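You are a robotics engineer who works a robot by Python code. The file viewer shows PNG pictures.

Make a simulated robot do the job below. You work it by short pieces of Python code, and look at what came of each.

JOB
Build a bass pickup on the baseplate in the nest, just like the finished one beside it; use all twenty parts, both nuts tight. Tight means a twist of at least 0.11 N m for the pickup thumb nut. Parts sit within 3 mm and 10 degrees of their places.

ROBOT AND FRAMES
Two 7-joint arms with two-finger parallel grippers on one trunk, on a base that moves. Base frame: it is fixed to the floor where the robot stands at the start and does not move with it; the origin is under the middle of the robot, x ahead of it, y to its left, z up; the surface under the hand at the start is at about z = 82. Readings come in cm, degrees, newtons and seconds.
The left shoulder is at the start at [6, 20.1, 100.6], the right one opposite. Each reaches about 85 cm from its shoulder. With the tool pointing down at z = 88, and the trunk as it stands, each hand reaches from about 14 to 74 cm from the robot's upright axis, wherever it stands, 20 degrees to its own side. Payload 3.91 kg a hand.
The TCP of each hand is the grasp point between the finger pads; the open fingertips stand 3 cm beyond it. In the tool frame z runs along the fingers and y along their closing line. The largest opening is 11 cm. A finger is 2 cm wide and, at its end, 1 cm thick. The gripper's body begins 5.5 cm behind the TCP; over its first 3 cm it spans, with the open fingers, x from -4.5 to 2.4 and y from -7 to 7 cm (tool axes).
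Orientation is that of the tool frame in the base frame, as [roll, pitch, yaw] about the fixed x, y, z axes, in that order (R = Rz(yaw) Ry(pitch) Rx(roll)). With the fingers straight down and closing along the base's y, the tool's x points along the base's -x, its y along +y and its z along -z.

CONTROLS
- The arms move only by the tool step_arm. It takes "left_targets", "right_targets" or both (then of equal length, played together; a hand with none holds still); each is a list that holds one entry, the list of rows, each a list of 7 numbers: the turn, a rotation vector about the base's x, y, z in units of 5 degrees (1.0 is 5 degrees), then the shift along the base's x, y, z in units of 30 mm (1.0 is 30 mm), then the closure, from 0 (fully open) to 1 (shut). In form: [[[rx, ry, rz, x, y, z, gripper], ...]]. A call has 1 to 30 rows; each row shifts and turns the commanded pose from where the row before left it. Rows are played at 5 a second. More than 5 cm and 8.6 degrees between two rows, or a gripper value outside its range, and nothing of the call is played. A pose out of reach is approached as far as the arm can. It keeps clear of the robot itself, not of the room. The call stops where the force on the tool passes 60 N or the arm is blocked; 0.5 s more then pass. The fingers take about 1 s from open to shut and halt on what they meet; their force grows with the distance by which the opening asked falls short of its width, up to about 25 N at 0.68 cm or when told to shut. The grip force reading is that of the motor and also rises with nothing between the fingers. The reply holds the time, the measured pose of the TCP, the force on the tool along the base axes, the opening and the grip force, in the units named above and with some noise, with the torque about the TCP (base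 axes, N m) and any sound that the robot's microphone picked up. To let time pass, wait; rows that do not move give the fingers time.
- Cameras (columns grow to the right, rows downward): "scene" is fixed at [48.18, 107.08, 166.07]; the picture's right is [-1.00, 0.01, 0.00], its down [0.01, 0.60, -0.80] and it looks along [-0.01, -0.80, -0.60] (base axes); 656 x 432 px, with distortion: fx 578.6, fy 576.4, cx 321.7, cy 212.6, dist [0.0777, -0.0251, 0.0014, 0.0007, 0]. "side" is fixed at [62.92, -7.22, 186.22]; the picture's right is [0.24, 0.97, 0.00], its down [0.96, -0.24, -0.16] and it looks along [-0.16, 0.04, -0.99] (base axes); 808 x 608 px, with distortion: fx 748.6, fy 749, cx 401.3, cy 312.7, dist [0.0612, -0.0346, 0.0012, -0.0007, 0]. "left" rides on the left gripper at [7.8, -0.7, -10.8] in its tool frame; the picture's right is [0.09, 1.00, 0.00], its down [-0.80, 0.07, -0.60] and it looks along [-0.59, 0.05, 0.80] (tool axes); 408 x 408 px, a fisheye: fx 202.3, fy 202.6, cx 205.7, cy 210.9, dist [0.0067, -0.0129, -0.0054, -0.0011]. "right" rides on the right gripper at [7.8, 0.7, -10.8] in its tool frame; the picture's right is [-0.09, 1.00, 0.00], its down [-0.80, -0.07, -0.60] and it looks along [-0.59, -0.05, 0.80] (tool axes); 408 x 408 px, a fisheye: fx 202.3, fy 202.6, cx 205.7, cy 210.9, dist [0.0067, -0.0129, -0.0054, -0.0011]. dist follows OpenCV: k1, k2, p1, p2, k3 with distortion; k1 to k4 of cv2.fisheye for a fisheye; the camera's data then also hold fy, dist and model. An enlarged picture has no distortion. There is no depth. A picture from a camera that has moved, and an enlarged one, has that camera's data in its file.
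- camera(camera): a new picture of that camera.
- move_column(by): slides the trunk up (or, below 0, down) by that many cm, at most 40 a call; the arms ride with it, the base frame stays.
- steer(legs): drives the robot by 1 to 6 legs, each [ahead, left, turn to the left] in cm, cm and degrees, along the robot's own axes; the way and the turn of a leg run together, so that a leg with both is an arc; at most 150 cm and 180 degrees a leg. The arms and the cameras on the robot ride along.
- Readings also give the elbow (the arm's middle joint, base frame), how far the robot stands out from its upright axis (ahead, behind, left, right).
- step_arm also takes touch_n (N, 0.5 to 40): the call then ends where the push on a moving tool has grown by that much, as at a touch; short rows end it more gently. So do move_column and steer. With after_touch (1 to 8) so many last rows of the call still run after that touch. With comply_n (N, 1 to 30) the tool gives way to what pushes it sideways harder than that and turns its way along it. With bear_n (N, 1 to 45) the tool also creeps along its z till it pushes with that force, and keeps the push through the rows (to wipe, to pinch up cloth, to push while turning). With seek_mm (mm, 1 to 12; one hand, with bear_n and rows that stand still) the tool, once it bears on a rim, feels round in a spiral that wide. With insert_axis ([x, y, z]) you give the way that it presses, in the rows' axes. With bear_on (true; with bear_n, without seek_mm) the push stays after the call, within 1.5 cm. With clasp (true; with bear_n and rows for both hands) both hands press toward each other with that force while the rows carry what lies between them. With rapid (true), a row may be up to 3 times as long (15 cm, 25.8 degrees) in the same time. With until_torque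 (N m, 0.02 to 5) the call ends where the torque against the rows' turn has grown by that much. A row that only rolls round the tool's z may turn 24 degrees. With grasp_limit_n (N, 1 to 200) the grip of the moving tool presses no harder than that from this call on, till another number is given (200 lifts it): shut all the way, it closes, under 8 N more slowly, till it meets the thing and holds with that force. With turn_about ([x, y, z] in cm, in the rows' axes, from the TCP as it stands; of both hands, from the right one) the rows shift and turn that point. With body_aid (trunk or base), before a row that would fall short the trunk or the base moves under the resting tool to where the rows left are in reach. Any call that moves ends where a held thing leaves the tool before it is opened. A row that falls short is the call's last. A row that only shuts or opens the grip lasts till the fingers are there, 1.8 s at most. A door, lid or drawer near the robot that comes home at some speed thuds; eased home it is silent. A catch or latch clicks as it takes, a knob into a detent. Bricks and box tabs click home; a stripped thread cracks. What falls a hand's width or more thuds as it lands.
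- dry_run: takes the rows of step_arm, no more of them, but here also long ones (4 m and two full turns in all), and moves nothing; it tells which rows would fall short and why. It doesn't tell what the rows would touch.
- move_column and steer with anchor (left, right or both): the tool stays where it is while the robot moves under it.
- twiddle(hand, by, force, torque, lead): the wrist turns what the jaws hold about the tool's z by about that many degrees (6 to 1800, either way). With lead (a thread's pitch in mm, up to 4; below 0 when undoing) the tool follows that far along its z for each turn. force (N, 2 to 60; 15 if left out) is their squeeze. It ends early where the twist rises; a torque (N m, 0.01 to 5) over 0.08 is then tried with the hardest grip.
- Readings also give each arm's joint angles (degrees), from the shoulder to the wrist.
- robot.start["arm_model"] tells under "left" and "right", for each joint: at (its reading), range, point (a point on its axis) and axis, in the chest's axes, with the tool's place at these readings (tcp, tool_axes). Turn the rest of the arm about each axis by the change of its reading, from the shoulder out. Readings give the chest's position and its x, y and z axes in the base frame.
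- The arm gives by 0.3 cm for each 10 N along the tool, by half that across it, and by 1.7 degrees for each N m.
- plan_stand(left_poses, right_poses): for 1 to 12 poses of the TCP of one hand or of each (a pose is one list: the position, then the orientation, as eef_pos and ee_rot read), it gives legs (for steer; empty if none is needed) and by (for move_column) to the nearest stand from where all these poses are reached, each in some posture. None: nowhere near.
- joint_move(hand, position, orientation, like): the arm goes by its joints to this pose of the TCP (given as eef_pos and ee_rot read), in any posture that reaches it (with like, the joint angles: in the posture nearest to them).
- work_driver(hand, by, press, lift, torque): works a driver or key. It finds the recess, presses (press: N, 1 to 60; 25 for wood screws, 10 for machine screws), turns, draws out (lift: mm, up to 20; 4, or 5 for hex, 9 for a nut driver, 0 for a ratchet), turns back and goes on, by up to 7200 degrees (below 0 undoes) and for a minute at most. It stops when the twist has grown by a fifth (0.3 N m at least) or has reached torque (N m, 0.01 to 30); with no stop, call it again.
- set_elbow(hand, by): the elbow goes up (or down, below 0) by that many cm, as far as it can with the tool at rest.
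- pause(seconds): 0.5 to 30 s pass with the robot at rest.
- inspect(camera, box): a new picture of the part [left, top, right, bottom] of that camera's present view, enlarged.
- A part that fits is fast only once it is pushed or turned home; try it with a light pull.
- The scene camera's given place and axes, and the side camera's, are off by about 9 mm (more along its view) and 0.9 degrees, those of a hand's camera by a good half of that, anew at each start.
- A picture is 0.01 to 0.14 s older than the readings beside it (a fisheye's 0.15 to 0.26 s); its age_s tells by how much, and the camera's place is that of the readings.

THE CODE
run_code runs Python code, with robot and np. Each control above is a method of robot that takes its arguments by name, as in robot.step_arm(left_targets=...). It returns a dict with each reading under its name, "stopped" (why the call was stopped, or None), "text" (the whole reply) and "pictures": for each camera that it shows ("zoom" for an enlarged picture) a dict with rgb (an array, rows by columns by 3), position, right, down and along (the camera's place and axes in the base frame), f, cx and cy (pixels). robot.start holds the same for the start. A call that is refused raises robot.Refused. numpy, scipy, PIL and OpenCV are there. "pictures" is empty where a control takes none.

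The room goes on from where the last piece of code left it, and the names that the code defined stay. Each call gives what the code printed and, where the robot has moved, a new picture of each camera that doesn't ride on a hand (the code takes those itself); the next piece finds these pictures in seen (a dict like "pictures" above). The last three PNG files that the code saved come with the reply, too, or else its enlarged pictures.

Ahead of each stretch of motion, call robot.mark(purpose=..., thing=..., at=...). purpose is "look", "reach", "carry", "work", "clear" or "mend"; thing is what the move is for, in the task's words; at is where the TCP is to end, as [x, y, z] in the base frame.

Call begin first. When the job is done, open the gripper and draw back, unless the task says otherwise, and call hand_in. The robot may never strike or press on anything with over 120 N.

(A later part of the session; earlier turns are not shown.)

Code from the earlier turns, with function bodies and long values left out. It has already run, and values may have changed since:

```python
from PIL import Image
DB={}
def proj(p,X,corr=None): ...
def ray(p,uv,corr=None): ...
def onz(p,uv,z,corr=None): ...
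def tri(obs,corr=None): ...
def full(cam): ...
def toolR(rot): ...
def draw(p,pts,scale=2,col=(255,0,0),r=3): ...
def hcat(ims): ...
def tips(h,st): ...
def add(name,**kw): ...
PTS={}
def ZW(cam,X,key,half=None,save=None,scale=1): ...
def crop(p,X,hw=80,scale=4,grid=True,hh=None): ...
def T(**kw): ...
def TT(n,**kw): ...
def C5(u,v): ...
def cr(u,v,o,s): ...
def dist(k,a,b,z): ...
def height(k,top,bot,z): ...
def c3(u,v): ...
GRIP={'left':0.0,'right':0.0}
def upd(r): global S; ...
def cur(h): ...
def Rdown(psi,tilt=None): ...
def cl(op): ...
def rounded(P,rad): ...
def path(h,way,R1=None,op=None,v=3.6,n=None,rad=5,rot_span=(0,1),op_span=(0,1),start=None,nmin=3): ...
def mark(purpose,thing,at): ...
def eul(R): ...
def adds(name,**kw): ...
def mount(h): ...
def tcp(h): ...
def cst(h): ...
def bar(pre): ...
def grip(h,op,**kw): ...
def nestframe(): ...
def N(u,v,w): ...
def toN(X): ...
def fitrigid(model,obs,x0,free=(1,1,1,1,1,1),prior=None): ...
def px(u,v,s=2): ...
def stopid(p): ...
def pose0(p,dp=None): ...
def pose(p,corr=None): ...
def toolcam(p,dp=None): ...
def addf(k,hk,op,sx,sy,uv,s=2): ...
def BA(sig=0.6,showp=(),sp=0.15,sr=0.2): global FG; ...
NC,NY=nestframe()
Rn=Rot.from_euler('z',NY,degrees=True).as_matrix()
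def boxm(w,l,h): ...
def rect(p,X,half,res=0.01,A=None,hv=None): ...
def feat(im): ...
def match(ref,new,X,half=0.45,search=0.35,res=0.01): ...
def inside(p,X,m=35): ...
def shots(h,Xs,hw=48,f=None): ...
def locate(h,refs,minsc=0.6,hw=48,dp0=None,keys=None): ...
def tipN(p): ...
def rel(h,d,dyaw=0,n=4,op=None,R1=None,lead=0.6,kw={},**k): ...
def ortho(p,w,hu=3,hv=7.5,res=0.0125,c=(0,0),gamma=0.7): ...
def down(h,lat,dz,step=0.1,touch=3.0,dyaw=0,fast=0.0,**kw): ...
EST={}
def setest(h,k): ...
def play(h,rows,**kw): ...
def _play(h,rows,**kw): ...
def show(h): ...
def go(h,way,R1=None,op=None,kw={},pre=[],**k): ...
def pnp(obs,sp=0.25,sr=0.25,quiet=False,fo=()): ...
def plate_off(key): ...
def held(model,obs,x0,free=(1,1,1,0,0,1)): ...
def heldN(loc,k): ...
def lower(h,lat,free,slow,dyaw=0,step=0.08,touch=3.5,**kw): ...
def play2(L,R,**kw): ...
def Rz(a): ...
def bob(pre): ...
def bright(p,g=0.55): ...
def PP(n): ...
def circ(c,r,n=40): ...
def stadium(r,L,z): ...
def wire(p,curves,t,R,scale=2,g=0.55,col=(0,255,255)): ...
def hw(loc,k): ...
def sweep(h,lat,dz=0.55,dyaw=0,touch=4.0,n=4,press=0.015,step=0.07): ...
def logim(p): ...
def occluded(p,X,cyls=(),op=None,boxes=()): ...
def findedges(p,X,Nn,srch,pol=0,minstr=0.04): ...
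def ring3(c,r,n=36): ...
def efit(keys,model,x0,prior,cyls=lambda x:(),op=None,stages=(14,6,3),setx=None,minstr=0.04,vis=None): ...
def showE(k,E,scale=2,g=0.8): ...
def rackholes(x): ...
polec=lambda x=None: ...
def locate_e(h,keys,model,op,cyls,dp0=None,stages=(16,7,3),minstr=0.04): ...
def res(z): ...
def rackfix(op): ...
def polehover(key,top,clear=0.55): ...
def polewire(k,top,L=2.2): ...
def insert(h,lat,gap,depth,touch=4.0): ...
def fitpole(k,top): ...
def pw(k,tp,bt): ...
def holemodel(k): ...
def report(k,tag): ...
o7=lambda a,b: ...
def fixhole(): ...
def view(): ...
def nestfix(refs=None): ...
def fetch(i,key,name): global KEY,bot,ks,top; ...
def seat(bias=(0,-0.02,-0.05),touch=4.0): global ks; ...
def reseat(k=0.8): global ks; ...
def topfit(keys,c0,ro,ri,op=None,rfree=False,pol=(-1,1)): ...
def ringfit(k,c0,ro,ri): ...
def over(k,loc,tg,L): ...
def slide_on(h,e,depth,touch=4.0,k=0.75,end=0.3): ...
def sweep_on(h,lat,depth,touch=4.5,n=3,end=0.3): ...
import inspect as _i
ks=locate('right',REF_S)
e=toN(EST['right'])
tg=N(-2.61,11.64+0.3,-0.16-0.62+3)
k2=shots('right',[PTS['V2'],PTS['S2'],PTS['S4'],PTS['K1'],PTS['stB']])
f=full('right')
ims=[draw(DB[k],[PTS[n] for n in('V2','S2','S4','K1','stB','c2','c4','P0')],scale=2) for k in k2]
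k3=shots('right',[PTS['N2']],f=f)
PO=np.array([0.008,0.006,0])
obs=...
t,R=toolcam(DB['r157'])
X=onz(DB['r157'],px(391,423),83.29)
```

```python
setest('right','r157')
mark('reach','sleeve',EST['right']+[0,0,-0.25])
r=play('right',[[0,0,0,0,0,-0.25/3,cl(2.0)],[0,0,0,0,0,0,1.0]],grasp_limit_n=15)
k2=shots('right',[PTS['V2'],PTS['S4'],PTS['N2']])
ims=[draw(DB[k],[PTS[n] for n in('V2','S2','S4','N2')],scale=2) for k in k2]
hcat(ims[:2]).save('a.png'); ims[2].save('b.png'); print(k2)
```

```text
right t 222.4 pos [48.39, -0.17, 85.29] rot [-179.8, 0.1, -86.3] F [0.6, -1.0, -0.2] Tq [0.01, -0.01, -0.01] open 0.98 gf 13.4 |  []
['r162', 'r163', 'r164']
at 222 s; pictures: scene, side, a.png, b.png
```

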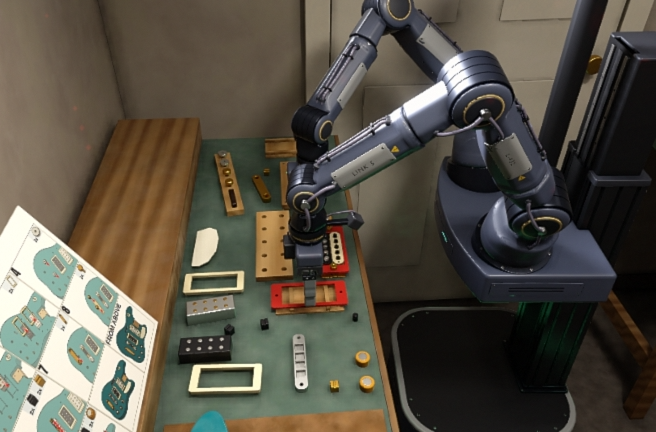

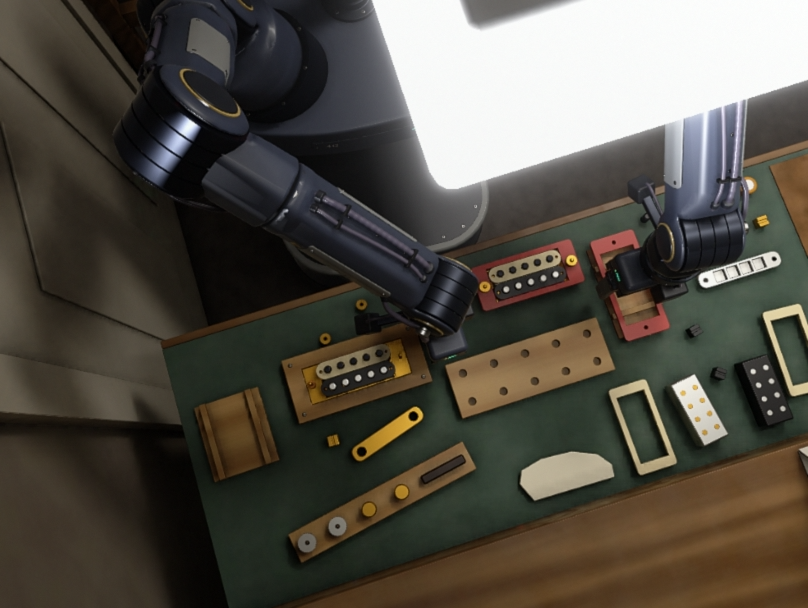

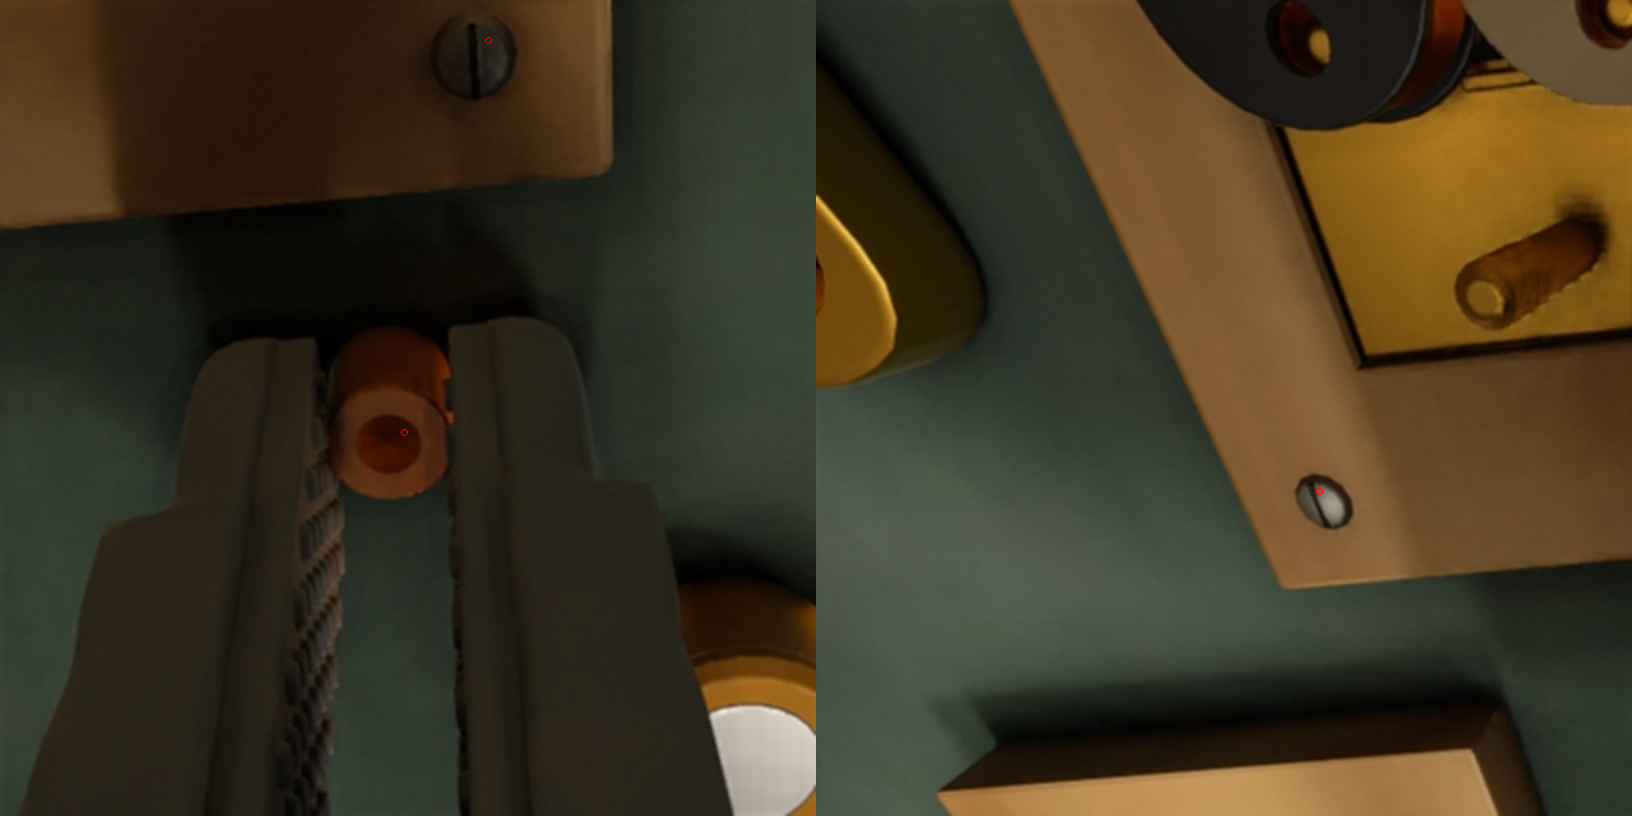

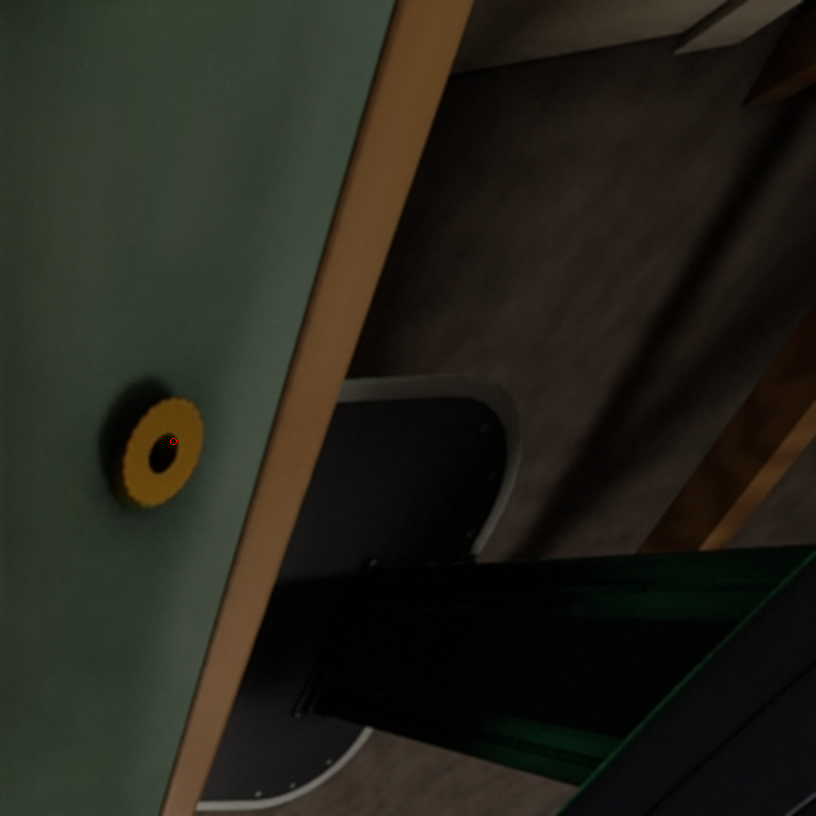

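```python
obs=[(PTS['S2'],'r162',px(474,56)),(PTS['S4'],'r163',px(508,502)),(PP('stB'),'r163',px(669,298)),(PTS['N2'],'r164',px(163,453)),(PTS['V2'],'r162',px(389,444))]
pnp(obs)
t,R=toolcam(DB['r162']); print(tipN(DB['r162']))
X=onz(DB['r162'],px(389,444),83.29); SV=(X-t)@R; print('sleeve in tool',SV, toN(X))
setest('right','r162'); stud=PP('stB').copy(); stud[2]=N(0,0,2.8)[2]
d=-(Rn@over('r162',SV,stud,1.12))+[0,0,0.55]; tg=EST['right']+d; print(toN(tg))
REF_B=[(PTS['S2'],'r162',0.45),(PTS['S4'],'r163',0.45),(PTS['N2'],'r164',0.5),(N(4.27,9.27,0),'r163',0.5),(N(-4.27,9.27,0),'r162',0.5)]
mark('carry','sleeve',tg)
e=EST['right']
r=go('right',[e+[0,0,d[2]+0.9],tg+[0,0,0.9],tg],rad=2.2,v=2.6)
k2=shots('right',[stud,PTS['S2'],PTS['S4'],PTS['N2'],PTS['N1']],hw=40)
ims=[draw(DB[k],[stud]+[PTS[n] for n in('S2','S4','N2','N1')],scale=2) for k in k2]
print(k2); hcat(ims[:2]).save('a.png'); hcat(ims[2:4]).save('b.png'); draw(full('right'),[stud],scale=2).save('c.png')
```

```text
pnp n 5 err [1.7 1.1 0.5 0.1 2.5] dp [ 0.03 -0.35 -0.13] [-0.2  -0.16  0.11]
(array([-2.56924439, 11.9696318 , -0.9269759 ]), array([-179.52019341,    0.34395181,  -86.37464011]))
sleeve in tool [ 0.30430255 -0.00907953  2.24073356] [-2.56741801 11.66076993 -0.16950048]
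[-0.01695515  6.59711152  6.71246513]
right t 224.2 pos [51.11, -5.67, 89.91] rot [-179.9, 0.1, -86.3] F [0.2, -0.5, 0.4] Tq [-0.02, -0.04, 0.04] open 0.98 gf 14.1 |  []
['r165', 'r166', 'r167', 'r168', 'r169']
at 224 s; pictures: scene, side, a.png, b.png, c.png
```

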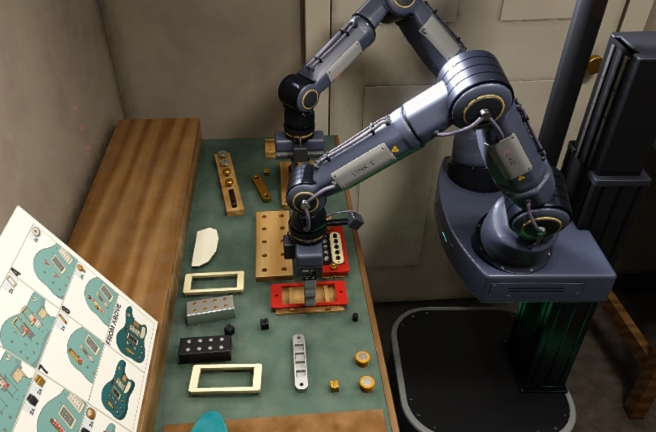

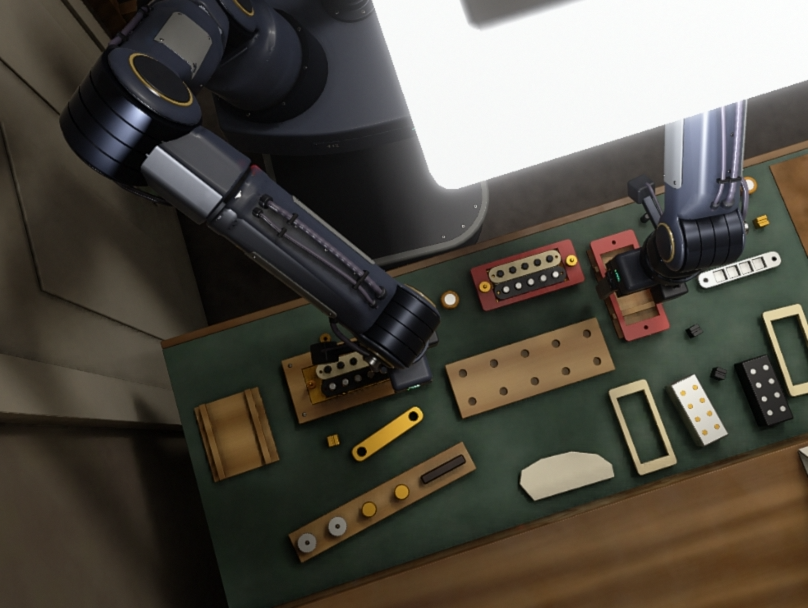

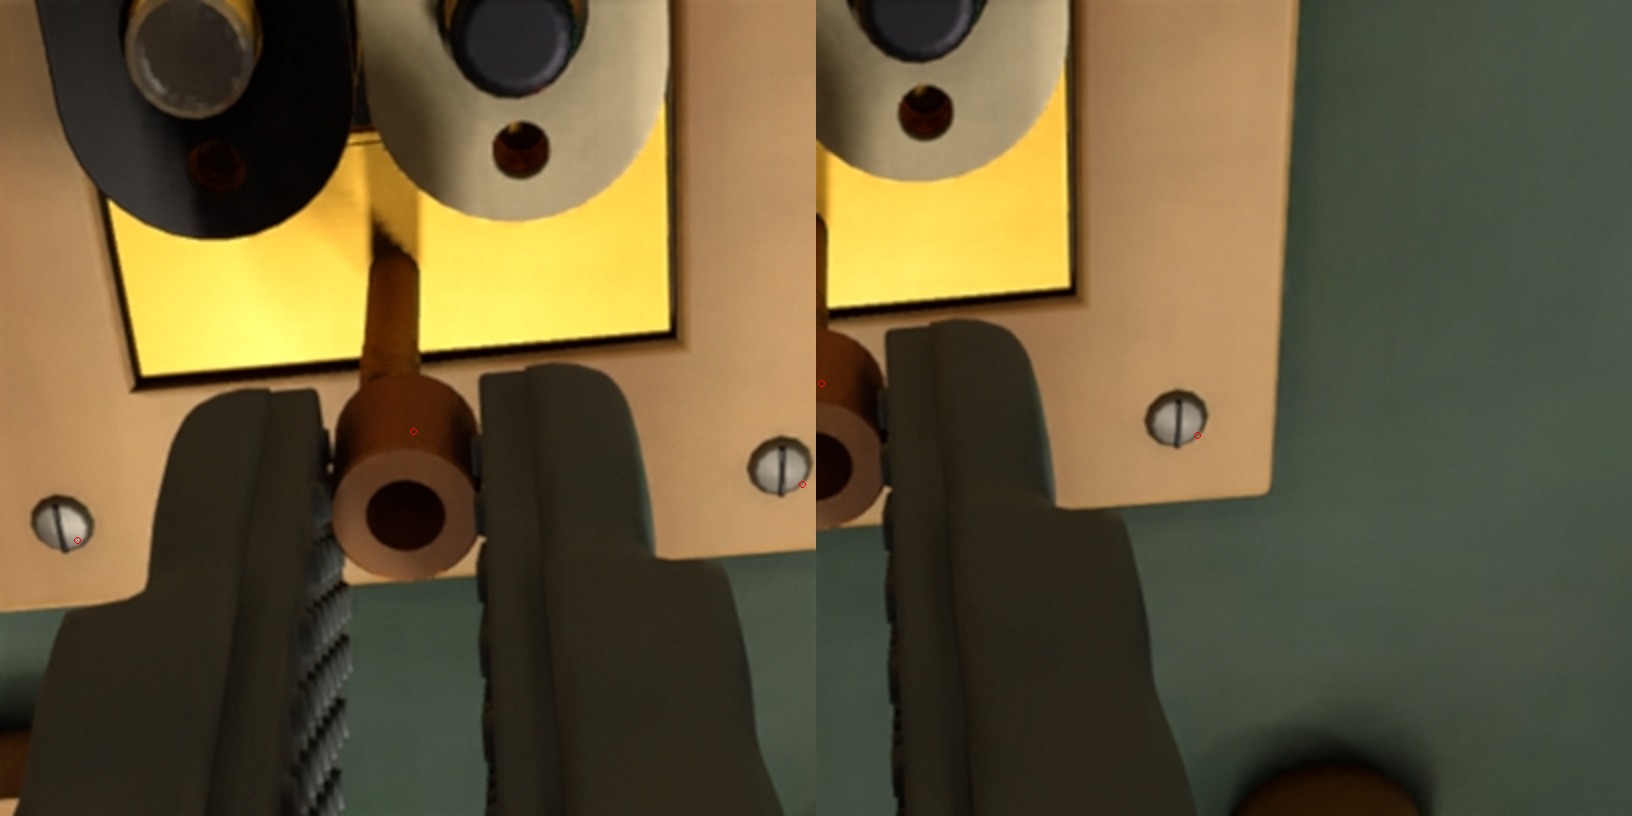

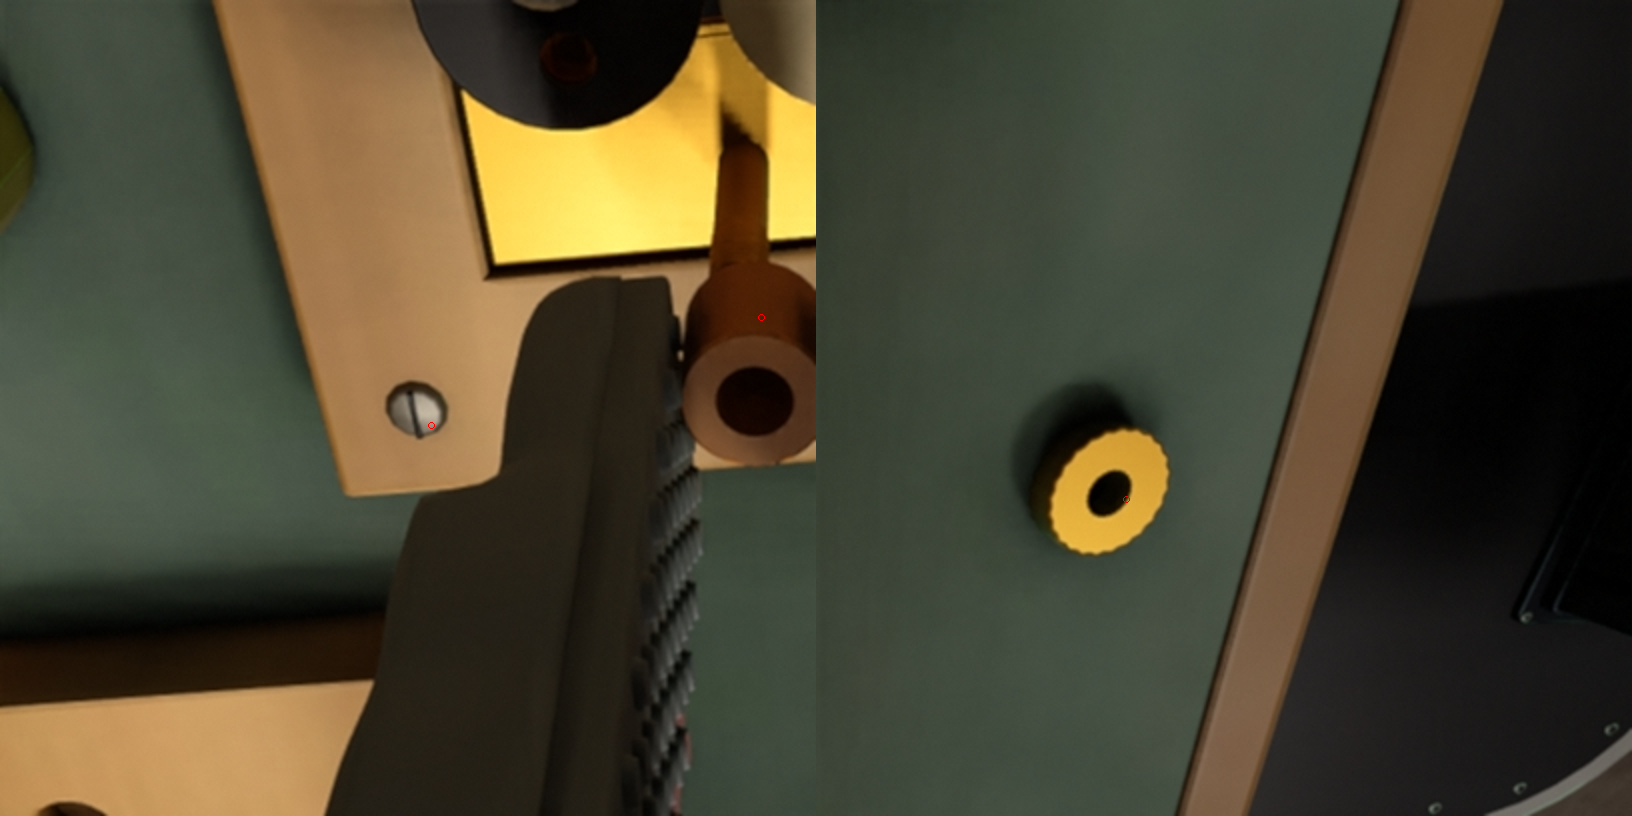

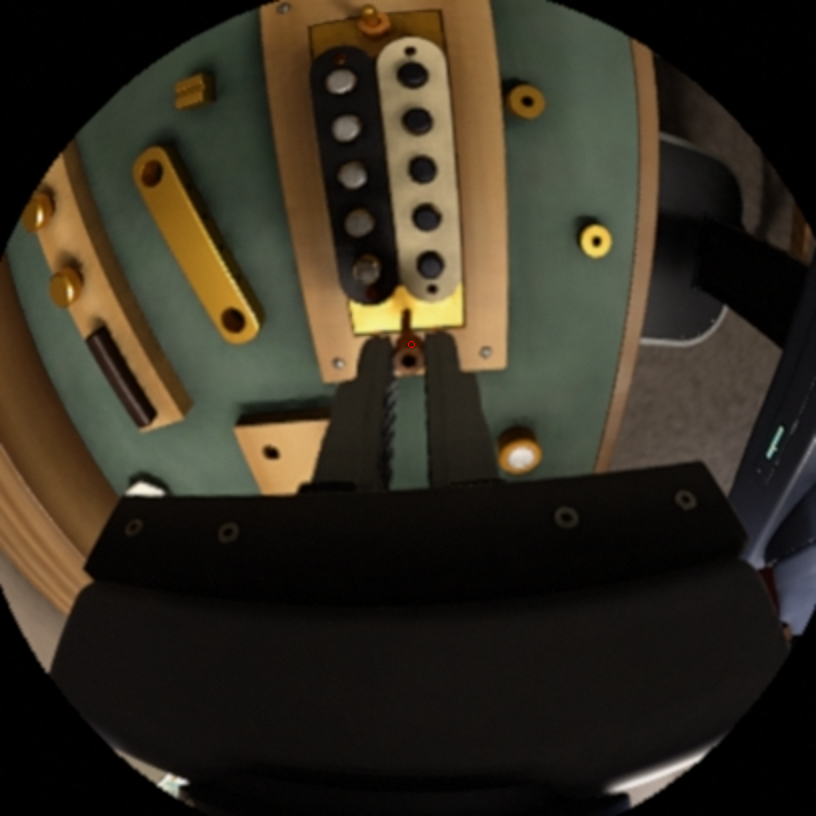

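```python
obs=[(PTS['S2'],'r165',px(780,466)),(PTS['S4'],'r165',px(62,523)),(PTS['S2'],'r166',px(1177-816,418)),(PTS['S4'],'r167',px(416,408)),(PTS['N2'],'r168',px(1109-816,493))]
pnp(obs)
k4=shots('right',[PTS['stA']],hw=40)
hcat([draw(DB['r169'],[PTS['N1']],scale=2),draw(DB[k4[0]],[PP('stA'),PTS['S3']],scale=2)]).save('a.png')
t,R=toolcam(DB['r165'])
bright(draw(DB['r165'],[t+R@SV,stud,N(PO[0],6.28+PO[1],0)],scale=2)).save('b.png') if False else draw(DB['r165'],[t+R@SV,stud,N(PO[0],6.29+PO[1],0)],scale=3).save('b.png')
print(over('r165',SV,stud,1.12),tipN(DB['r165']),k4)
```

```text
pnp n 5 err [1.  0.3 0.4 0.3 0.8] dp [0.19 0.08 0.09] [-0.13  0.01  0.2 ]
[-0.14021312 -0.08957628  0.77564573] (array([-0.1555355 ,  6.50617592,  3.93928647]), array([-179.92064576,    0.55298435,  -86.20621452])) ['r170']
at 224 s; pictures: a.png, b.png
```

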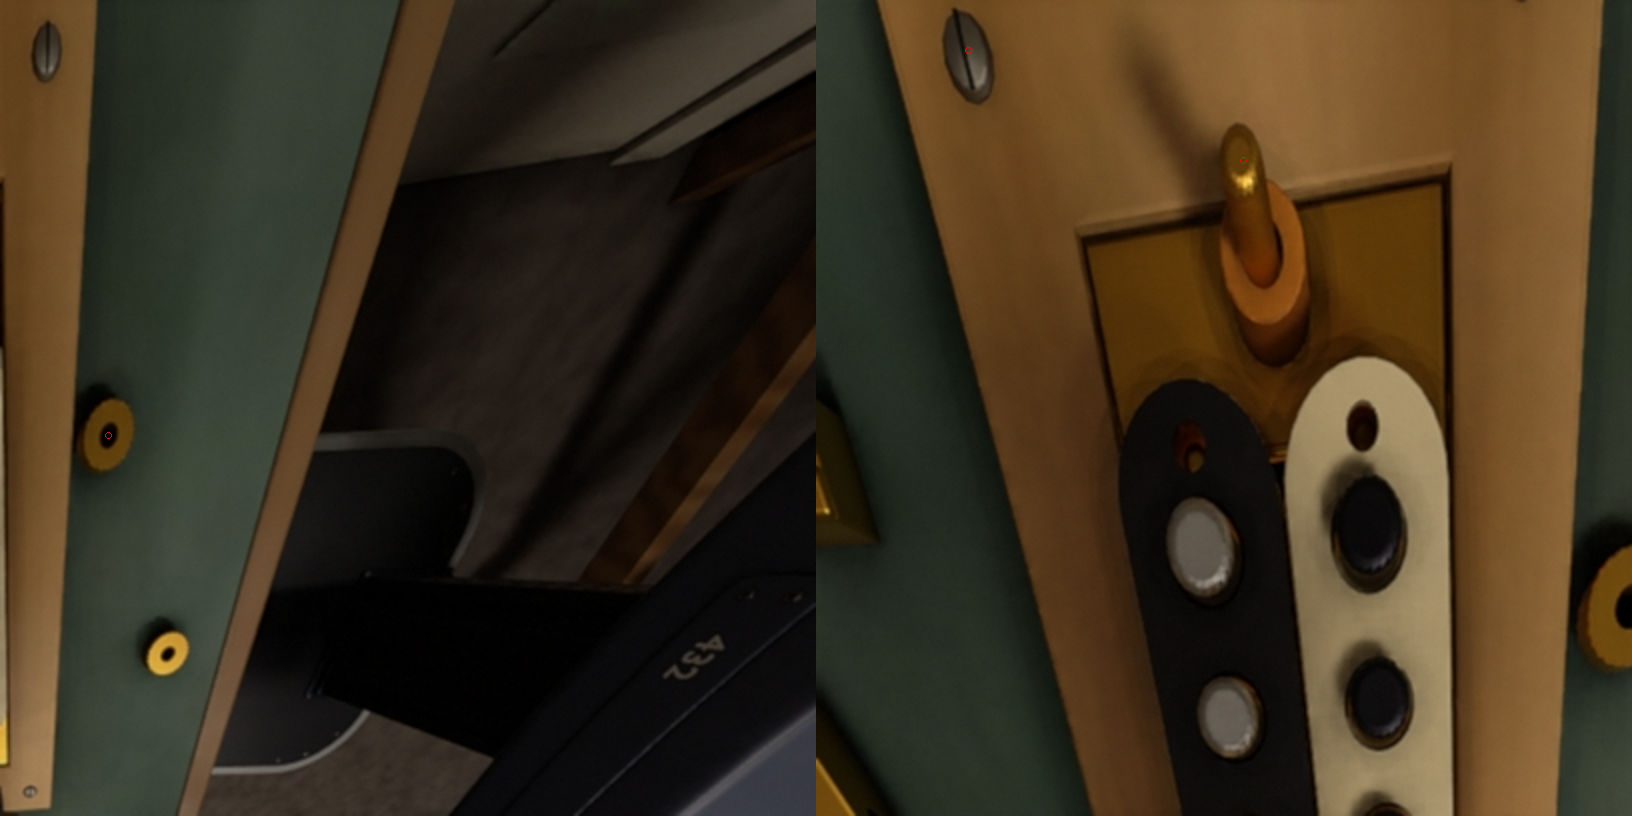

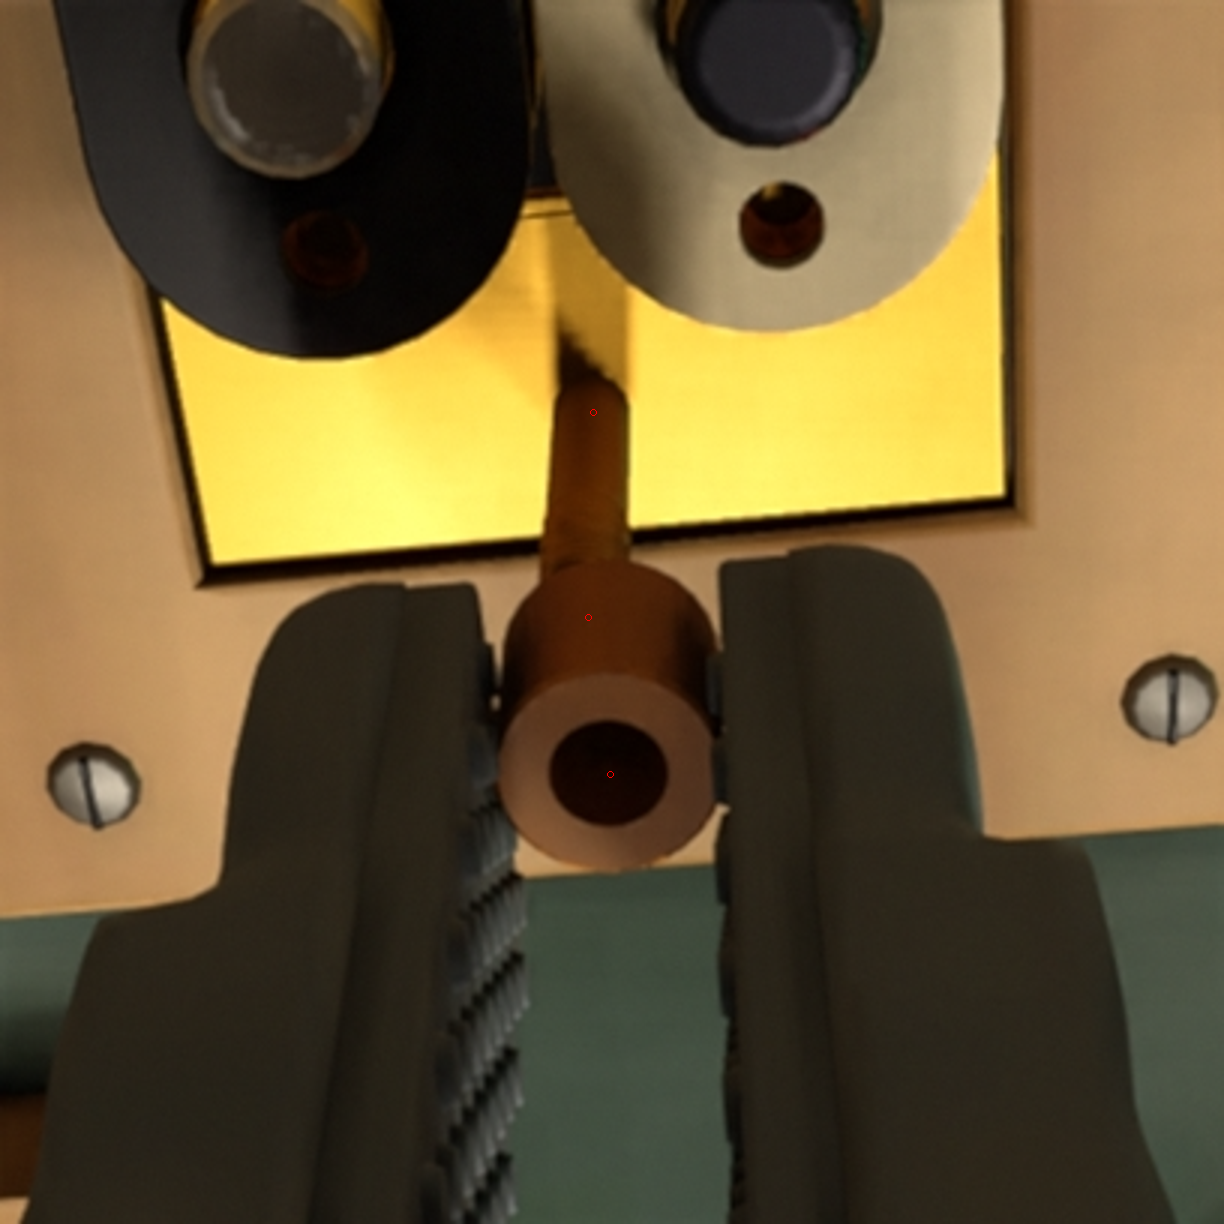

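```python
obs+=[(PTS['N1'],'r169',px(108,435)),(PTS['S3'],'r170',px(968-816,56))]
pnp(obs); e=over('r165',SV,stud,1.12); print(e)
REF_B=[(PTS['S2'],'r166',0.45),(PTS['S4'],'r167',0.45),(PTS['N2'],'r168',0.5),(N(4.27,9.27,0),'r167',0.4),(N(-4.27,9.27,0),'r166',0.4),(PTS['N1'],'r169',0.5)]
setest('right','r165')
mark('carry','sleeve',EST['right']+Rn@[-e[0],-e[1],-e[2]-2.8])
r=rel('right',Rn@[-0.9*e[0],-0.9*e[1],-(e[2]-0.25)],n=3)
ks=locate('right',REF_B)
print(over(ks[0],SV,stud,1.12), tipN(DB[ks[0]]))
```

```text
pnp n 7 err [0.8 0.1 0.5 0.2 1.2 0.1 0.2] dp [ 0.12 -0.09 -0.02] [-0.21  0.03  0.22]
[-0.15812686 -0.09025509  0.78842991]
right t 225.0 pos [51.29, -5.49, 89.52] rot [-179.8, 0.1, -86.3] F [1.1, 0.9, 1.5] Tq [0.0, 0.01, 0.0] open 0.98 gf 13.7 |  []
pnp n 6 err [0.1 0.2 0.1 0.1 0.1 0.1] dp [-0.03  0.04 -0.02] [-0.06 -0.34  0.28]
scores [0.99, 0.99, 0.97, 0.82, 0.99, 0.98]
[-0.02958881 -0.15467951  0.31350824] (array([-0.04530029,  6.44189493,  3.47645676]), array([-179.7708128 ,    0.42631017,  -86.31149334]))
at 225 s; pictures: scene, side, 663_zoom.png, 664_zoom.png, 665_zoom.png
```

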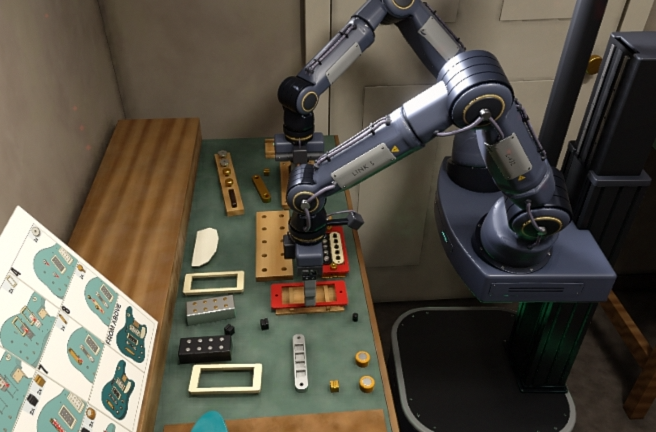

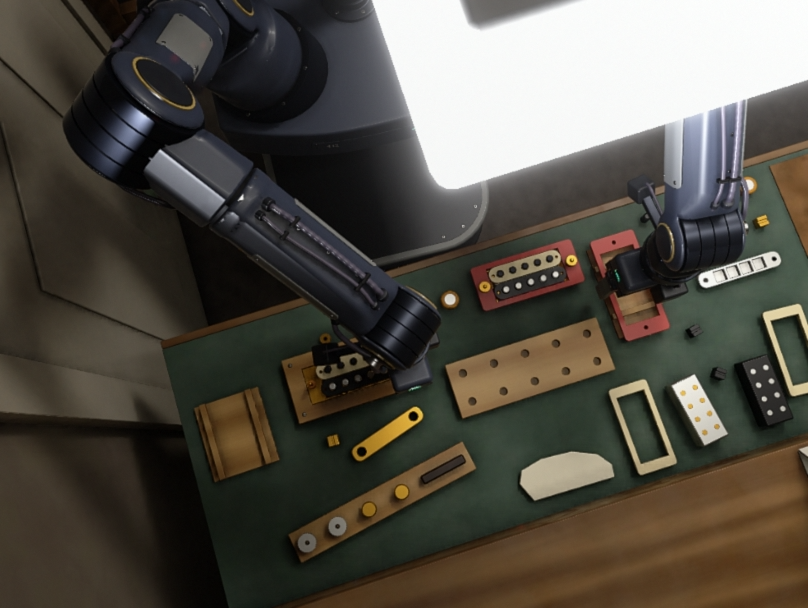

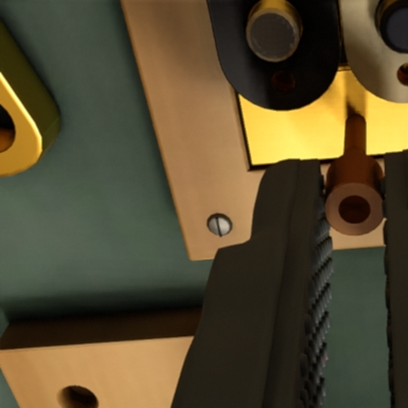

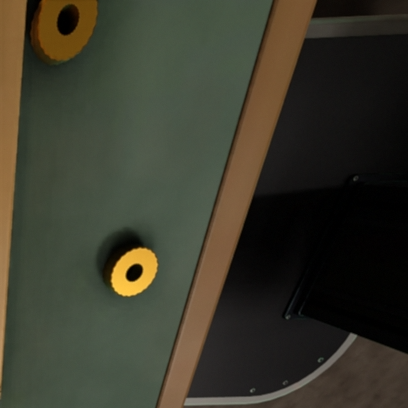

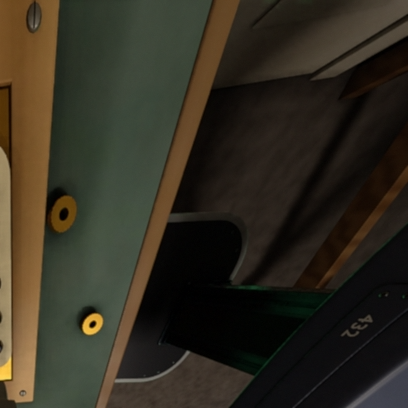

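```python
r=rel('right',Rn@[0.015,0.12,-0.16],n=2)
ks=locate('right',REF_B)
print(over(ks[0],SV,stud,1.12), tipN(DB[ks[0]]))
ZW('right',stud,'r1'); crop(DB['r1'],stud+[0,0,0.3],150,3).save('a.png')
```

```text
right t 225.8 pos [51.22, -5.35, 89.26] rot [-179.8, 0.1, -86.3] F [0.7, -0.2, 0.5] Tq [-0.03, 0.0, 0.01] open 0.98 gf 13.7 |  []
pnp n 6 err [0.1 0.1 0.2 0.1 0.1 0.2] dp [-0.03 -0.05 -0.  ] [-0.11 -0.08  0.14]
scores [0.99, 0.99, 0.97, 0.94, 0.99, 0.97]
[-0.01993335  0.02065305 -0.07833736] (array([-0.03579271,  6.61735938,  3.08449742]), array([-179.77417672,    0.40459006,  -86.27934737]))
crop origin 51 72 scale 3
at 226 s; pictures: scene, side, a.png
```

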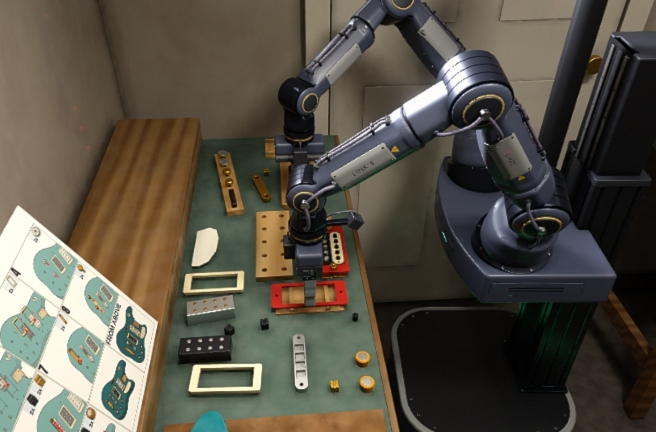

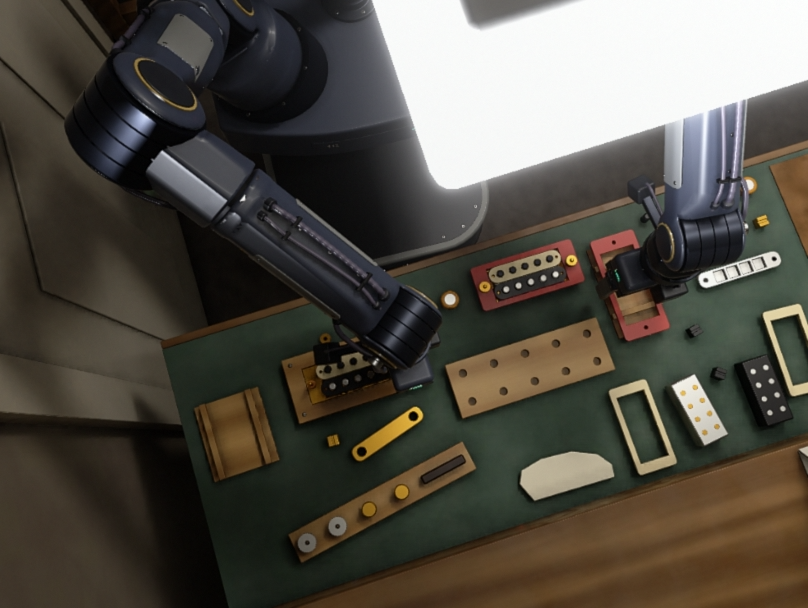

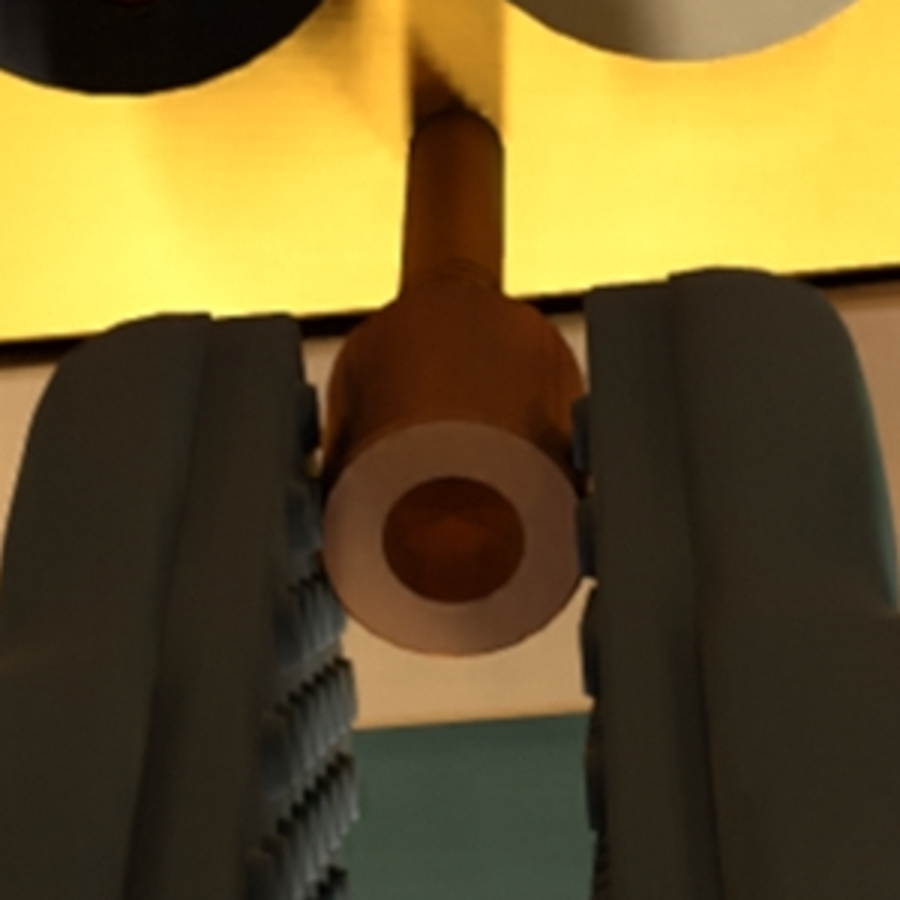

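```python
setest('right',ks[0])
g=GRIP['right']
rows=[[0,0,0,0,0,-0.12/3,g]]*2+[[0,0,0,0,0,-0.36/3,g]]*6+[[0,0,0,0,0,-0.11/3,g]]*6
r=play('right',rows,touch_n=4.5)
ks=locate('right',REF_B)
print(over(ks[0],SV,stud,1.12), tipN(DB[ks[0]]))
ZW('right',N(0,6.28,1),'r1'); crop(DB['r1'],N(0,6.28,1),150,3).save('a.png')
```

```text
right t 229.1 pos [51.22, -5.3, 86.64] rot [-179.9, 0.0, -86.3] F [0.1, -0.3, -0.1] Tq [-0.02, 0.02, 0.01] open 0.98 gf 13.8 | stopped in row 14 (right hand): the force on the tool changed by as much as []
pnp n 6 err [0.2 0.2 0.3 0.1 0.1 0.2] dp [-0.01  0.08  0.01] [-0.14 -0.03  0.04]
scores [0.98, 0.7, 0.98, 0.93, 0.99, 0.93]
[ 0.09804489  0.09543874 -2.79440777] (array([0.08255844, 6.69293233, 0.36778106]), array([-179.83217247,    0.28011614,  -86.2806433 ]))
crop origin 53 64 scale 3
at 229 s; pictures: scene, side, a.png
```

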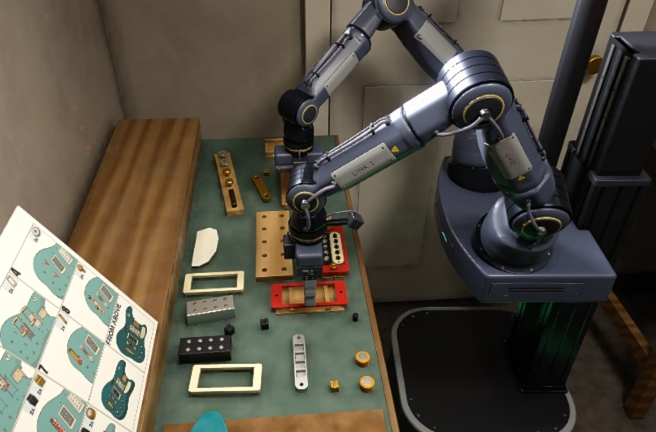

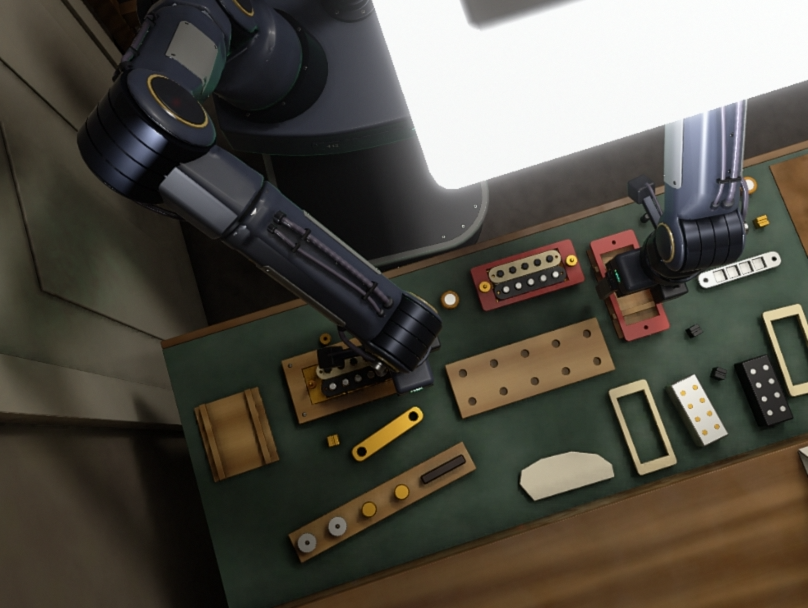

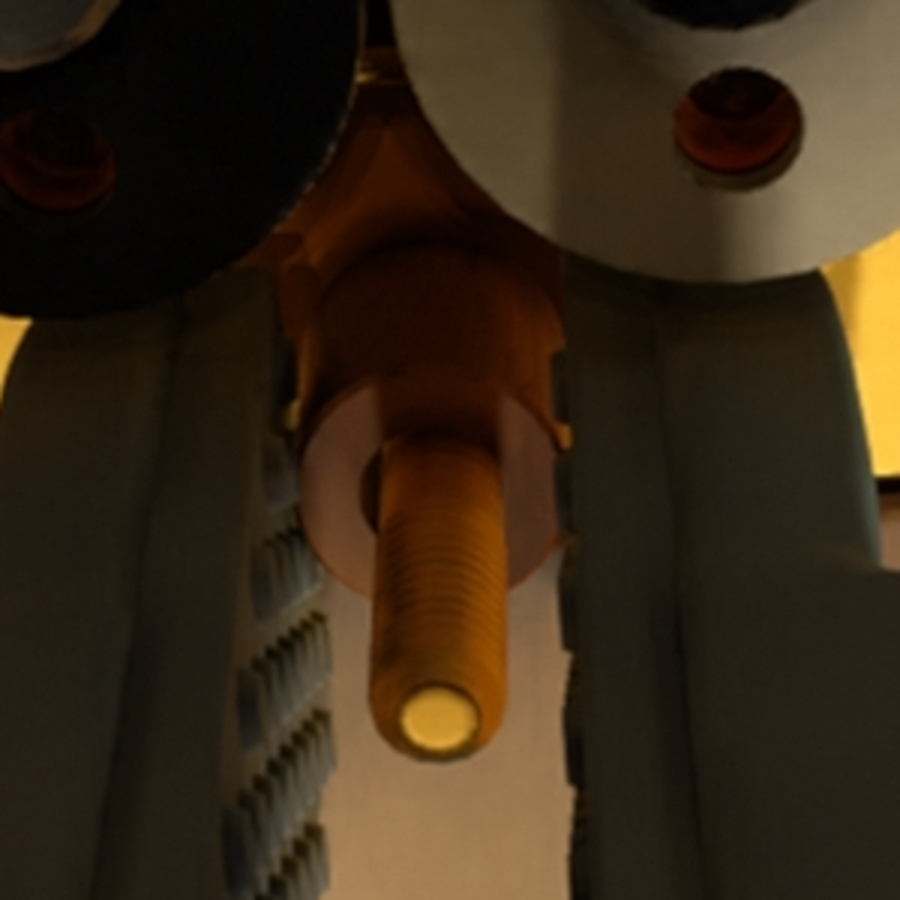

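```python
DB['thr']=DB['r1']
from scipy.ndimage import map_coordinates, gaussian_filter1d
p=DB['thr']
# stud's axis from its tip in this picture
Xt=onz(p,cr(439,718,(53,64),3),N(0,0,2.8)[2]); c=toN(Xt); print('tip',c)
ws=np.arange(1.1,2.8,0.004); prof=[]
g=p['rgb'].astype(float).sum(2)
for a in np.radians(np.linspace(-40,40,17)):
    uv=np.array([proj(p,N(c[0]+0.24*np.sin(a),c[1]-0.24*np.cos(a),w)) for w in ws])
    prof.append(map_coordinates(g,[uv[:,1],uv[:,0]],order=3))
prof=np.array(prof); pr=prof-gaussian_filter1d(prof,20,axis=1)
Fq=np.abs(np.fft.rfft(pr*np.hanning(len(ws)),8192,axis=1)).mean(0); fr=np.fft.rfftfreq(8192,0.004)
m=(fr>5)&(fr<30); print('pitch cm',1/fr[m][Fq[m].argmax()])
im=Image.fromarray(np.clip(128+pr*8,0,255).astype(np.uint8)).resize((len(ws)*3,17*12))
im.save('a.png')
c2=crop(p,cr(439,590,(53,64),3),65,8); Image.fromarray(np.clip(np.array(c2).astype(float)*1.8,0,255).astype(np.uint8)).save('b.png')
print(toN(onz(DB['sV2'],cr(374,406,(104,56),2),NC[2])))
```

```text
tip [0.0425632  6.37927922 2.8       ]
pitch cm 0.09256497175141243
crop origin 134 195 scale 8
[-4.43912597  9.46839708  0.        ]
at 229 s; pictures: a.png, b.png
```

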